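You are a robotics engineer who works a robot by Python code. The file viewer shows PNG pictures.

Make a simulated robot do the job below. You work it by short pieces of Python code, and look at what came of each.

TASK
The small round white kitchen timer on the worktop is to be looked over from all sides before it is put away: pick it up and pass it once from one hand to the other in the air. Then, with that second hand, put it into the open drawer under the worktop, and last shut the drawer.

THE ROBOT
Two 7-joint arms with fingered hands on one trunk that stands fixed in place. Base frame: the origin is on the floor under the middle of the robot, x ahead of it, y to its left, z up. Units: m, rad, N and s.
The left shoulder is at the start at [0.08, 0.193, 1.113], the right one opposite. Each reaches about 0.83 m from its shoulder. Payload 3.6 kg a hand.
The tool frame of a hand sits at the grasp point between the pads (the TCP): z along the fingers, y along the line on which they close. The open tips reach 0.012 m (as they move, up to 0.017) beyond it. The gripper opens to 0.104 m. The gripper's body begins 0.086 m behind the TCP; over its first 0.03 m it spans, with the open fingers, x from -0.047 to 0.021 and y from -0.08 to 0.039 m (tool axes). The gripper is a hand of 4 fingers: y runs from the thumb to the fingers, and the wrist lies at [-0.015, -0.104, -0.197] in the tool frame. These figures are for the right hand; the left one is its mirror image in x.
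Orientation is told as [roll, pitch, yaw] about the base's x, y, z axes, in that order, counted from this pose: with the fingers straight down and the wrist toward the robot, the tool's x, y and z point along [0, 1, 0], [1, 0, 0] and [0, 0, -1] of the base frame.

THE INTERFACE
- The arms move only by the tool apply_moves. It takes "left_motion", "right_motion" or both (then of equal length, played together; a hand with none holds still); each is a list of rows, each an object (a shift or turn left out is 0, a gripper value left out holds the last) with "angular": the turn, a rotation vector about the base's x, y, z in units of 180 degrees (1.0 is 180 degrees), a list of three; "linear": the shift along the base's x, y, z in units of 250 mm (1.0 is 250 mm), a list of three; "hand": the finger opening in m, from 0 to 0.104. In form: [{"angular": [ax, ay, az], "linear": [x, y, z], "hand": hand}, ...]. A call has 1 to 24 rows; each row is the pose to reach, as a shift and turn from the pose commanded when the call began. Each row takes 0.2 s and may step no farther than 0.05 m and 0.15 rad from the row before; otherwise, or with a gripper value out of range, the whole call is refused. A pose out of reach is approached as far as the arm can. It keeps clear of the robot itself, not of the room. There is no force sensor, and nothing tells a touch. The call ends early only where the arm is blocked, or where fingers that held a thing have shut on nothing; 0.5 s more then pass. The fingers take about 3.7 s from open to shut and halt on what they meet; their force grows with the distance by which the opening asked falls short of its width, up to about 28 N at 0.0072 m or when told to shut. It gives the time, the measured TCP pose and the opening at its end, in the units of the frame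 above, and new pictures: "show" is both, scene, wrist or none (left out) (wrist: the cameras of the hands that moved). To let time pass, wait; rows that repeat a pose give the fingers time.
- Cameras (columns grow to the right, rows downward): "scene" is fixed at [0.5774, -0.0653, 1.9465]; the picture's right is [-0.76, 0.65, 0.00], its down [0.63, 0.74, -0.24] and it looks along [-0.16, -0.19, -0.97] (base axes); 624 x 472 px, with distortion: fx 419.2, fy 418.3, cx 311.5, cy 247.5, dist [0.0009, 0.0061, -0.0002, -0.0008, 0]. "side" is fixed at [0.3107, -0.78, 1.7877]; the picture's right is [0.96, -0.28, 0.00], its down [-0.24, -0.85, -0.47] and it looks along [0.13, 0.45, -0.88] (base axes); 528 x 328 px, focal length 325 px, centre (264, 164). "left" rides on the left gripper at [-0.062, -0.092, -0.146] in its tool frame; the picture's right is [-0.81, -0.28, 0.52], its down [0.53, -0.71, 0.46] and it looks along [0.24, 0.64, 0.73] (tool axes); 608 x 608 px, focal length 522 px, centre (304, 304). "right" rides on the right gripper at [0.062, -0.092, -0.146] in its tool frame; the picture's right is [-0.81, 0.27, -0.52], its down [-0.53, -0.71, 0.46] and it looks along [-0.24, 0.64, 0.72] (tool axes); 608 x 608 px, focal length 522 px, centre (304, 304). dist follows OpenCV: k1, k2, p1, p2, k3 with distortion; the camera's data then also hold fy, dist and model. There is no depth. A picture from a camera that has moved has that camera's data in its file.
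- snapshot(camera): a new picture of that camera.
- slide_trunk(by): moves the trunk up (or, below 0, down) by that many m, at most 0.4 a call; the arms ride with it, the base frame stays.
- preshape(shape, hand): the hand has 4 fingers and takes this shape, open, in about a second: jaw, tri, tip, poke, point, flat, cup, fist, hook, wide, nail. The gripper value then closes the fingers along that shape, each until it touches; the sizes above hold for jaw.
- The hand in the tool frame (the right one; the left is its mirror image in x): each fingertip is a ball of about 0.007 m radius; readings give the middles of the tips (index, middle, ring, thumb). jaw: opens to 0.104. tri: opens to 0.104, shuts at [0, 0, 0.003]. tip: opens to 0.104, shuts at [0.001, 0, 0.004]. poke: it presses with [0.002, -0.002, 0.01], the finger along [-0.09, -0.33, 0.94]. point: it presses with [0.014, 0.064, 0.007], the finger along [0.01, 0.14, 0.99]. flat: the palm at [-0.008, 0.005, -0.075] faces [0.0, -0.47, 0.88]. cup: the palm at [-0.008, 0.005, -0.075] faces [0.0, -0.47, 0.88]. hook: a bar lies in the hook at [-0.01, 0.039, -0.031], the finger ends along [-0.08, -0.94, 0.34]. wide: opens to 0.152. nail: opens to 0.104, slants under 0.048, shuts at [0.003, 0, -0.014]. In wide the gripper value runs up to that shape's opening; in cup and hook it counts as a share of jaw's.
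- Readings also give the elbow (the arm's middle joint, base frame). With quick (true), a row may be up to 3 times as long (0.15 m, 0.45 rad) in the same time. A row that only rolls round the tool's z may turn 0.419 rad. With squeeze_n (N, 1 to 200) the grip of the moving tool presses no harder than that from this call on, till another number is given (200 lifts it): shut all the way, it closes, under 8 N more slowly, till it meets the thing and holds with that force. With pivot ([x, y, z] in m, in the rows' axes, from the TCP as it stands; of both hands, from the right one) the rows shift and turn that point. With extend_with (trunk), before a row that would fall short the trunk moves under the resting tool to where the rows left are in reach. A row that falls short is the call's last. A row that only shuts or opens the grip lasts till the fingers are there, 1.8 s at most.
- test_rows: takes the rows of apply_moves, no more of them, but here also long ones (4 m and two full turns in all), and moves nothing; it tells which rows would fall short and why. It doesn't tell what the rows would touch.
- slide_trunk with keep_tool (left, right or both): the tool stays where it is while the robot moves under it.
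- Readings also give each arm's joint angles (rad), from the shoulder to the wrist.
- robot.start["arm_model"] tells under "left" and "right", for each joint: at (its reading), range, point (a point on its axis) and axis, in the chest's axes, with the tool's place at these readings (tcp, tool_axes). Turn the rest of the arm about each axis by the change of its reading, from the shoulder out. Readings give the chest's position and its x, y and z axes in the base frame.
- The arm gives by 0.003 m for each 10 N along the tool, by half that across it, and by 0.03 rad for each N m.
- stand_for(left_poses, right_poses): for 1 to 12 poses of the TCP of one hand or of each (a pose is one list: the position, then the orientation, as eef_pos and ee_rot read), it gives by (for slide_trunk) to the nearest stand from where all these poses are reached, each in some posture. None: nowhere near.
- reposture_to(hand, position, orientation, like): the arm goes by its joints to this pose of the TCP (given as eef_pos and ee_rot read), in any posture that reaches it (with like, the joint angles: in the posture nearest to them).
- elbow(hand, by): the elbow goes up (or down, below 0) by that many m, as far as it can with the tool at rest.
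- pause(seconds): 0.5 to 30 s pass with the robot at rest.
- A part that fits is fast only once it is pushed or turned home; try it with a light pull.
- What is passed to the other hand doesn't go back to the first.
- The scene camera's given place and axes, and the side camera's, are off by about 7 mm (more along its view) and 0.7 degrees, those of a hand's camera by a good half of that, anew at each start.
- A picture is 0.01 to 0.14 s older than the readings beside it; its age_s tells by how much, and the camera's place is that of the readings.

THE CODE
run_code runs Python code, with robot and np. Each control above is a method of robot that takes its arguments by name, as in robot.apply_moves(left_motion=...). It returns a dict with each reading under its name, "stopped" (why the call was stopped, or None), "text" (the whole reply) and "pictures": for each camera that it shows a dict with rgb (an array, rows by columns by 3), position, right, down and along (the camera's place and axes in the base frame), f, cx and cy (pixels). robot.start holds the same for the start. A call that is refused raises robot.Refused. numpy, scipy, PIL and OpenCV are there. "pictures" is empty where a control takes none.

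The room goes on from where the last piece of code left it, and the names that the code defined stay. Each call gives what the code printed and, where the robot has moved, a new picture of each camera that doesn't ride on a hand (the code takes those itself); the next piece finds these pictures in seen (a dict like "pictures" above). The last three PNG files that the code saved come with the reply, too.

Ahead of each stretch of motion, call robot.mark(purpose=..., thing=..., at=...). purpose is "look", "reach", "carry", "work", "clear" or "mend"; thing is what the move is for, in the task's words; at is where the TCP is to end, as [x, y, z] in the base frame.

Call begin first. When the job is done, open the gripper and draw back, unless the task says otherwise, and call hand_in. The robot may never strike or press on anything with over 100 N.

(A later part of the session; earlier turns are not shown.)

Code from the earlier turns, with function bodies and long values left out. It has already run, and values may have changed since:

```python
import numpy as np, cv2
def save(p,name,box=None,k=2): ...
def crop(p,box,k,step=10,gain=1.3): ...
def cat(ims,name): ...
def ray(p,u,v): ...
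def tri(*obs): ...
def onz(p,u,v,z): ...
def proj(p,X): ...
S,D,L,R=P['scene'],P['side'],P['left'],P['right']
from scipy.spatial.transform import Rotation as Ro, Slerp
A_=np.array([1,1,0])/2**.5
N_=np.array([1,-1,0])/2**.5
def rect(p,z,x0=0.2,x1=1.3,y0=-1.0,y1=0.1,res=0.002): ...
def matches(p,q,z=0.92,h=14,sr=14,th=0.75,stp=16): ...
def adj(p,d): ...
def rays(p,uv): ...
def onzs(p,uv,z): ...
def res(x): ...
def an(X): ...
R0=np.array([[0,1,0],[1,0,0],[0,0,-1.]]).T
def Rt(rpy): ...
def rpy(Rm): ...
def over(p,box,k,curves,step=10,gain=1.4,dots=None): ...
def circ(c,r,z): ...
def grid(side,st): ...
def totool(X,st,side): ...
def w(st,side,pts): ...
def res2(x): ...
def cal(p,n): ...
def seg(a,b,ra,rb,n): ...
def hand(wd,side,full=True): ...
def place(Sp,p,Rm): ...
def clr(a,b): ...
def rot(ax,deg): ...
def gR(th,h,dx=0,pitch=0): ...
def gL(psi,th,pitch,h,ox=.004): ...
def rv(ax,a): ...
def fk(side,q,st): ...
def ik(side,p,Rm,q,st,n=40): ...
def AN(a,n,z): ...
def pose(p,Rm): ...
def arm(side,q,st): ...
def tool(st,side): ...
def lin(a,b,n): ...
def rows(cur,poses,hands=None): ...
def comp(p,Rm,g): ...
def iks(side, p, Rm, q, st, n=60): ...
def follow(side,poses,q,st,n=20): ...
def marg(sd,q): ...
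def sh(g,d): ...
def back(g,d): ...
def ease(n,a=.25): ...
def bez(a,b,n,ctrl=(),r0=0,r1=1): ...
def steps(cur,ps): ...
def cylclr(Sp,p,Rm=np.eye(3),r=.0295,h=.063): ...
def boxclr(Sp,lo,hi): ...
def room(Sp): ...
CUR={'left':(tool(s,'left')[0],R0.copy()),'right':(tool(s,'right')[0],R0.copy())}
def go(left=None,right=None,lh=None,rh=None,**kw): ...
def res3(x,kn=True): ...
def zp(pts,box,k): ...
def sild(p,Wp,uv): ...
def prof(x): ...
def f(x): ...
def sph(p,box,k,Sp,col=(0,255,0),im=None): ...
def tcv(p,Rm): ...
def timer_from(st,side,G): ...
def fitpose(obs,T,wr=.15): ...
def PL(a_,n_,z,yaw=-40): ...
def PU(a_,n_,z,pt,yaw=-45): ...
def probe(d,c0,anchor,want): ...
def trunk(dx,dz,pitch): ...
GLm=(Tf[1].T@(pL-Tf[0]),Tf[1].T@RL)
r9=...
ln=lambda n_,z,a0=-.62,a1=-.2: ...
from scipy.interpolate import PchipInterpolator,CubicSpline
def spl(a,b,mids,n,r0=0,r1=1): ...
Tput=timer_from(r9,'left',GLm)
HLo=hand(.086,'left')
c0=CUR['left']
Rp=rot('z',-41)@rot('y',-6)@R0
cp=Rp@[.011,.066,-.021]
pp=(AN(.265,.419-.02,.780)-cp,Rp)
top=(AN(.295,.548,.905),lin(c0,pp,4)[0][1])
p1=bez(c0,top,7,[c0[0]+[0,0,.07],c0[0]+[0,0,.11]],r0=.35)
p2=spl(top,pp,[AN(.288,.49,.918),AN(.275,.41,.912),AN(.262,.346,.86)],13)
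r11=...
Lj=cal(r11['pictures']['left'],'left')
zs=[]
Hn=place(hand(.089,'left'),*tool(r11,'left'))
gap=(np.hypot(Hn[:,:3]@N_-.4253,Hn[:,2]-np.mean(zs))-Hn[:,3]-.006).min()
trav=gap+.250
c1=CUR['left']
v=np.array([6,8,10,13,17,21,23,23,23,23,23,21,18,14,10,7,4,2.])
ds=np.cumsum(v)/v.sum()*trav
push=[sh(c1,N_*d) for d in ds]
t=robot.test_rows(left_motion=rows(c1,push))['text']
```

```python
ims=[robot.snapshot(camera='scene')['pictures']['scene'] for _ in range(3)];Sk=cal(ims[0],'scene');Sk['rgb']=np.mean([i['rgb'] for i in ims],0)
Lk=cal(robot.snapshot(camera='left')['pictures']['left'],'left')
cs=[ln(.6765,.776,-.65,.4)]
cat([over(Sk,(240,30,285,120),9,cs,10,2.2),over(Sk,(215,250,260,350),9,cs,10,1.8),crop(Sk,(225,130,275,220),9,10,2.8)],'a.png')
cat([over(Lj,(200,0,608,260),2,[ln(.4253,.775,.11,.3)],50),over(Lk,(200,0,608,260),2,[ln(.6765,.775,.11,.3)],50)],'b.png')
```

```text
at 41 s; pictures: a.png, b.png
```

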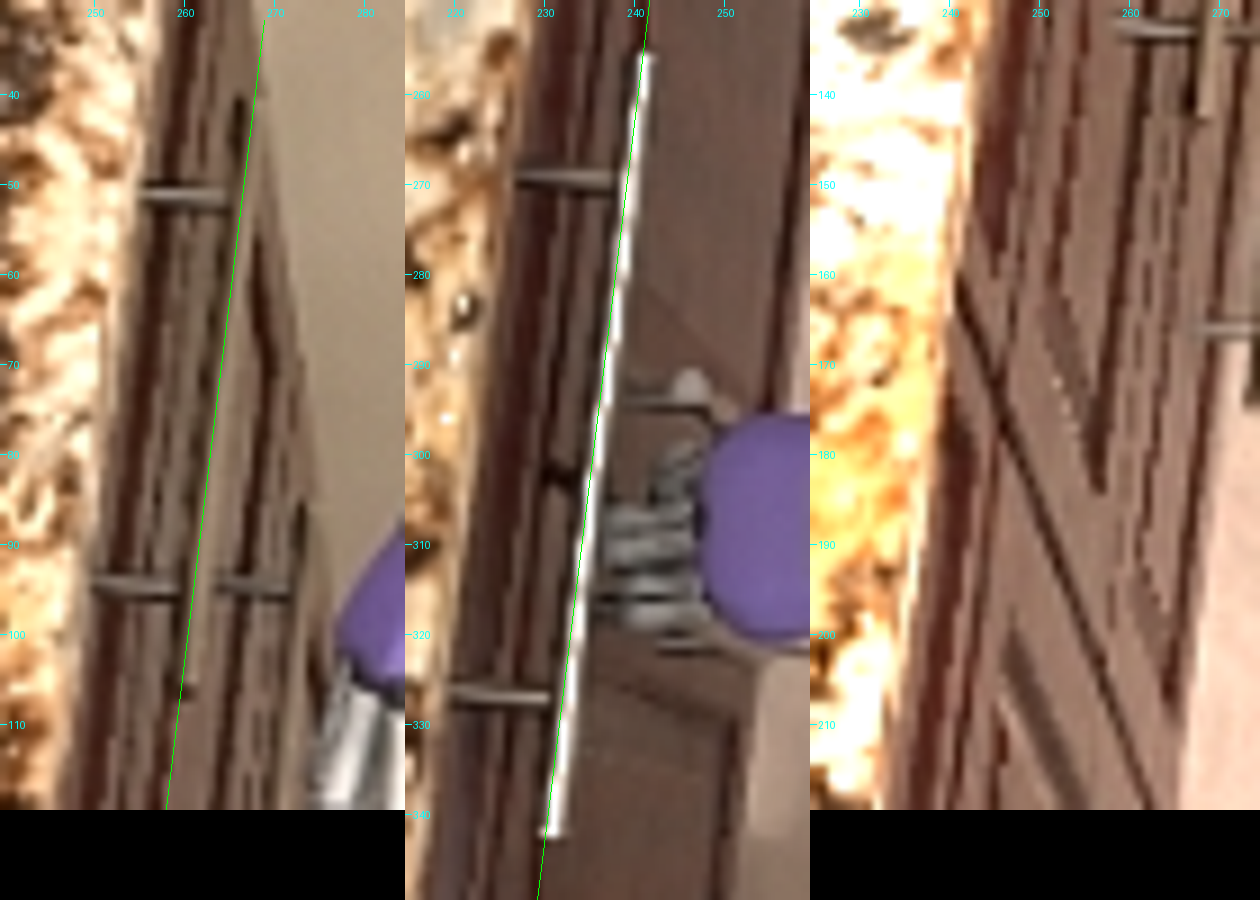

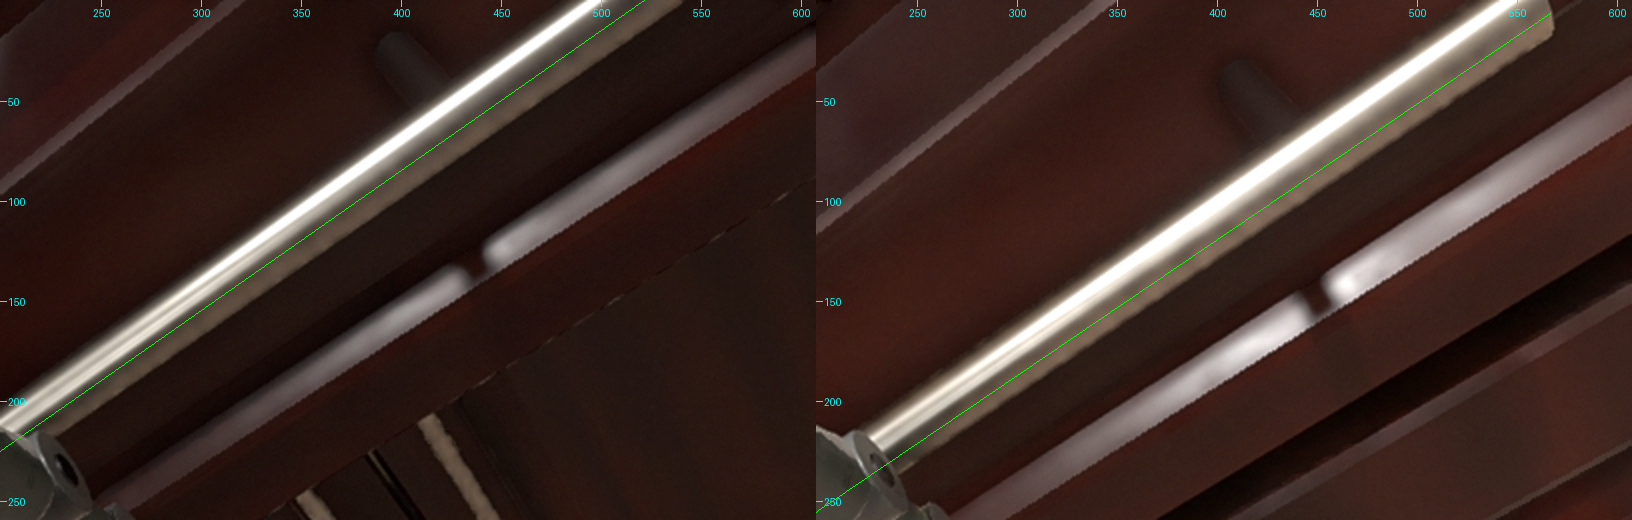

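```python
home=sh(CUR['left'],N_*.003)
robot.mark(purpose='work',thing='drawer',at=[float(v) for v in home[0]])
r13=go(left=[home])
away=sh(home,-N_*.14+[0,0,.04])
robot.mark(purpose='clear',thing='drawer',at=[float(v) for v in away[0]])
r14=go(left=bez(home,away,7,[home[0]-N_*.06]),show='wrist')
ims=[robot.snapshot(camera='scene')['pictures']['scene'] for _ in range(3)];Sk=cal(ims[0],'scene');Sk['rgb']=np.mean([i['rgb'] for i in ims],0)
cat([over(Sk,(240,30,285,120),9,cs,10,2.2),over(Sk,(215,250,260,350),9,cs,10,1.8),crop(r14['pictures']['left'],(0,0,608,608),1,100,1.6)],'a.png')
cat([crop(S,(0,0,300,472),2,100,1.1),crop(Sk,(0,0,300,472),2,100,1.1)],'b.png')
```

```text
left err [-0.0006  0.0019 -0.    ] [-0.001  0.    -0.002]
stopped: None
clock: 41.9
left_eef_pos: [0.6042, -0.2499, 0.7522]
left_ee_rot: [-0.001, -0.105, -0.717]
left_gripper_width: 0.0886
left_shape: jaw
left_fingertips: [[-0.0061, 0.0509, 0.0036], [0.0114, 0.0494, 0.0035], [0.0281, 0.0513, -0.0001], [0.0002, -0.0521, 0.0036]]
left_joint angles: [2.346, -0.155, -1.522, 1.192, -2.046, 1.033, -2.386]
left_elbow: [0.4311, 0.1147, 0.9229]
right_eef_pos: [0.1604, -0.6103, 0.7795]
right_ee_rot: [0.575, 0.001, -0.176]
right_gripper_width: 0.0926
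right_shape: jaw
right_fingertips: [[0.0056, 0.0527, 0.0044], [-0.0109, 0.0525, 0.0038], [-0.0273, 0.0544, -0.0003], [-0.0015, -0.0539, 0.0029]]
right_joint angles: [2.391, 2.32, -1.457, 1.223, 2.302, -1.655, -0.634]
right_elbow: [-0.0654, -0.4397, 0.9021]
left joints allow a turn about the tool's z of: [0.349, -0.524]
trunk travel left (down, up): [-0.145, 0.391]
chest position: [0.1102, 0.0001, 0.925]
chest axes: [[0.7361, -0.0001, -0.6769], [0.0, 1.0, -0.0002], [0.6769, 0.0001, 0.7361]]
left err [ 0.0001 -0.0004 -0.0005] [-0.004  0.001 -0.005]
stopped: None
clock: 43.7
left_eef_pos: [0.5059, -0.1532, 0.7917]
left_ee_rot: [-0.004, -0.107, -0.72]
left_gripper_width: 0.089
left_shape: jaw
left_fingertips: [[-0.0061, 0.0509, 0.0036], [0.0104, 0.0514, 0.0042], [0.0281, 0.0513, -0.0001], [0.0002, -0.0521, 0.0036]]
left_joint angles: [2.431, 0.206, -1.471, 1.911, -2.068, 1.251, -2.063]
left_elbow: [0.4337, 0.2284, 0.9489]
right_eef_pos: [0.1605, -0.6104, 0.7794]
right_ee_rot: [0.575, 0.001, -0.176]
right_gripper_width: 0.0926
right_shape: jaw
right_fingertips: [[0.0056, 0.0527, 0.0044], [-0.0109, 0.0525, 0.0038], [-0.0273, 0.0544, -0.0003], [-0.0015, -0.0539, 0.0029]]
right_joint angles: [2.391, 2.32, -1.457, 1.223, 2.302, -1.655, -0.634]
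right_elbow: [-0.0654, -0.4397, 0.9021]
left joints allow a turn about the tool's z of: [0.524, -2.094]
trunk travel left (down, up): [-0.145, 0.391]
chest position: [0.1103, -0.0001, 0.925]
chest axes: [[0.736, 0.0, -0.6769], [0.0, 1.0, 0.0], [0.6769, 0.0, 0.736]]
at 44 s; pictures: scene, side, a.png, b.png
```

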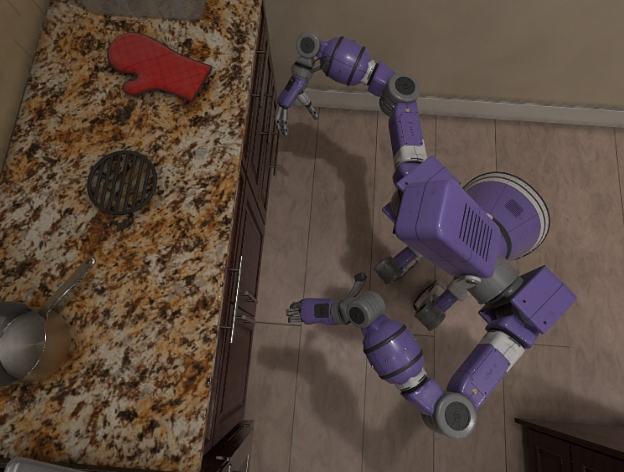

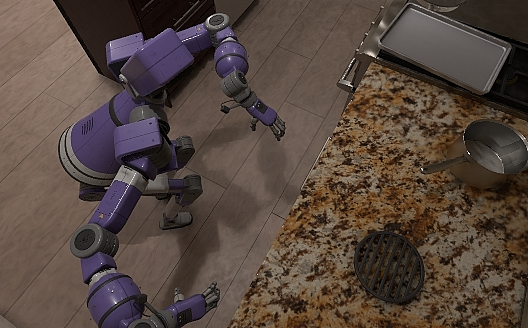

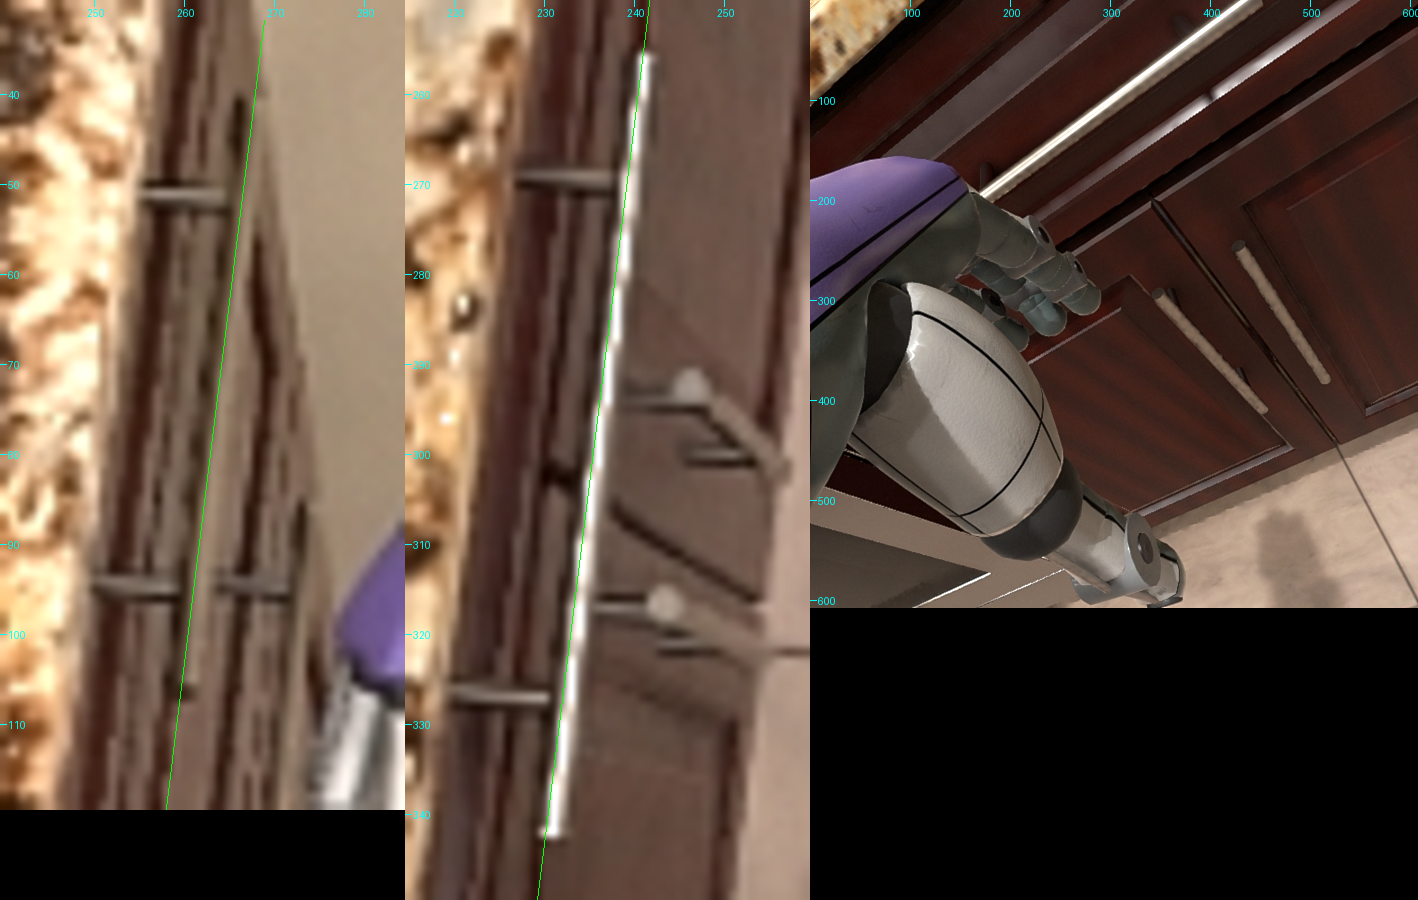

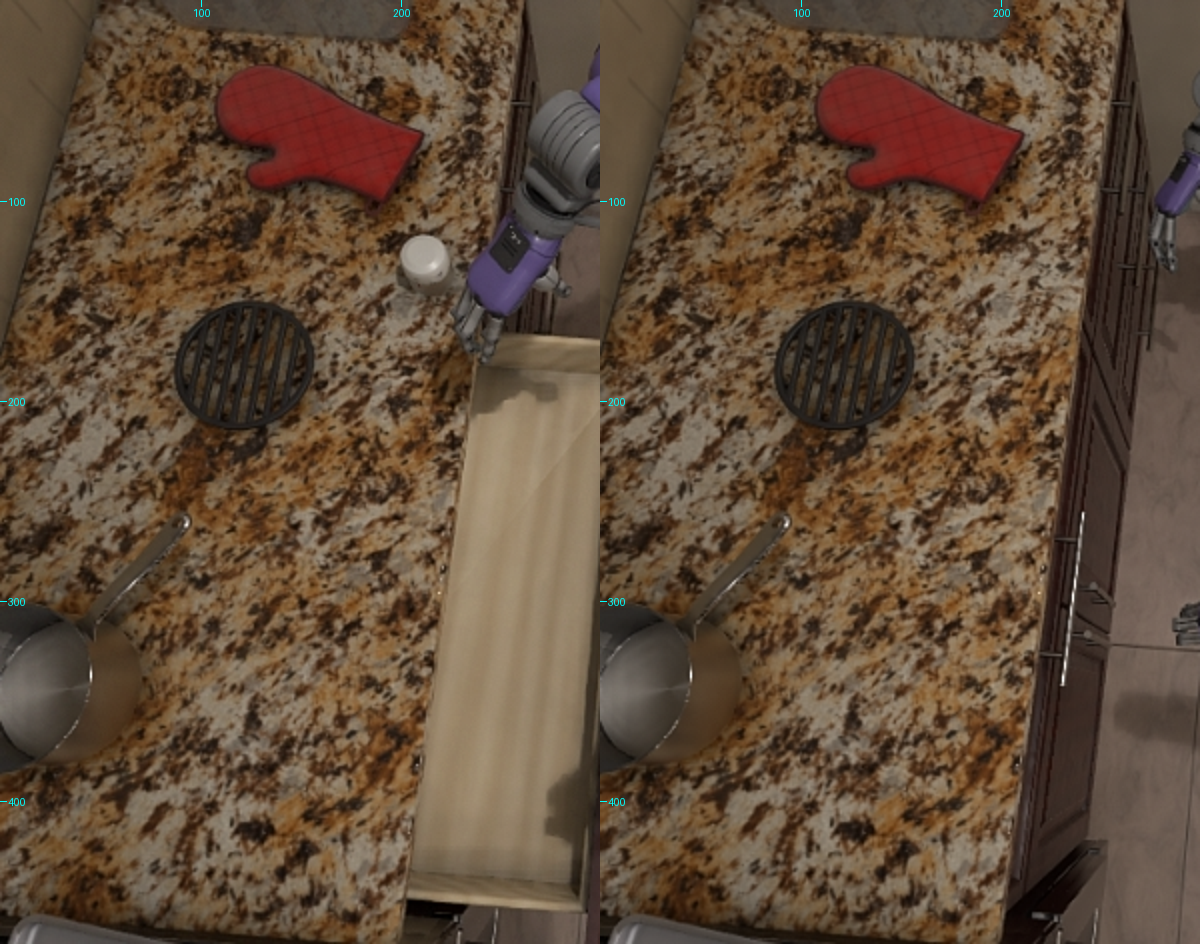

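Request:
hand_in()

```text
Handed in.
```

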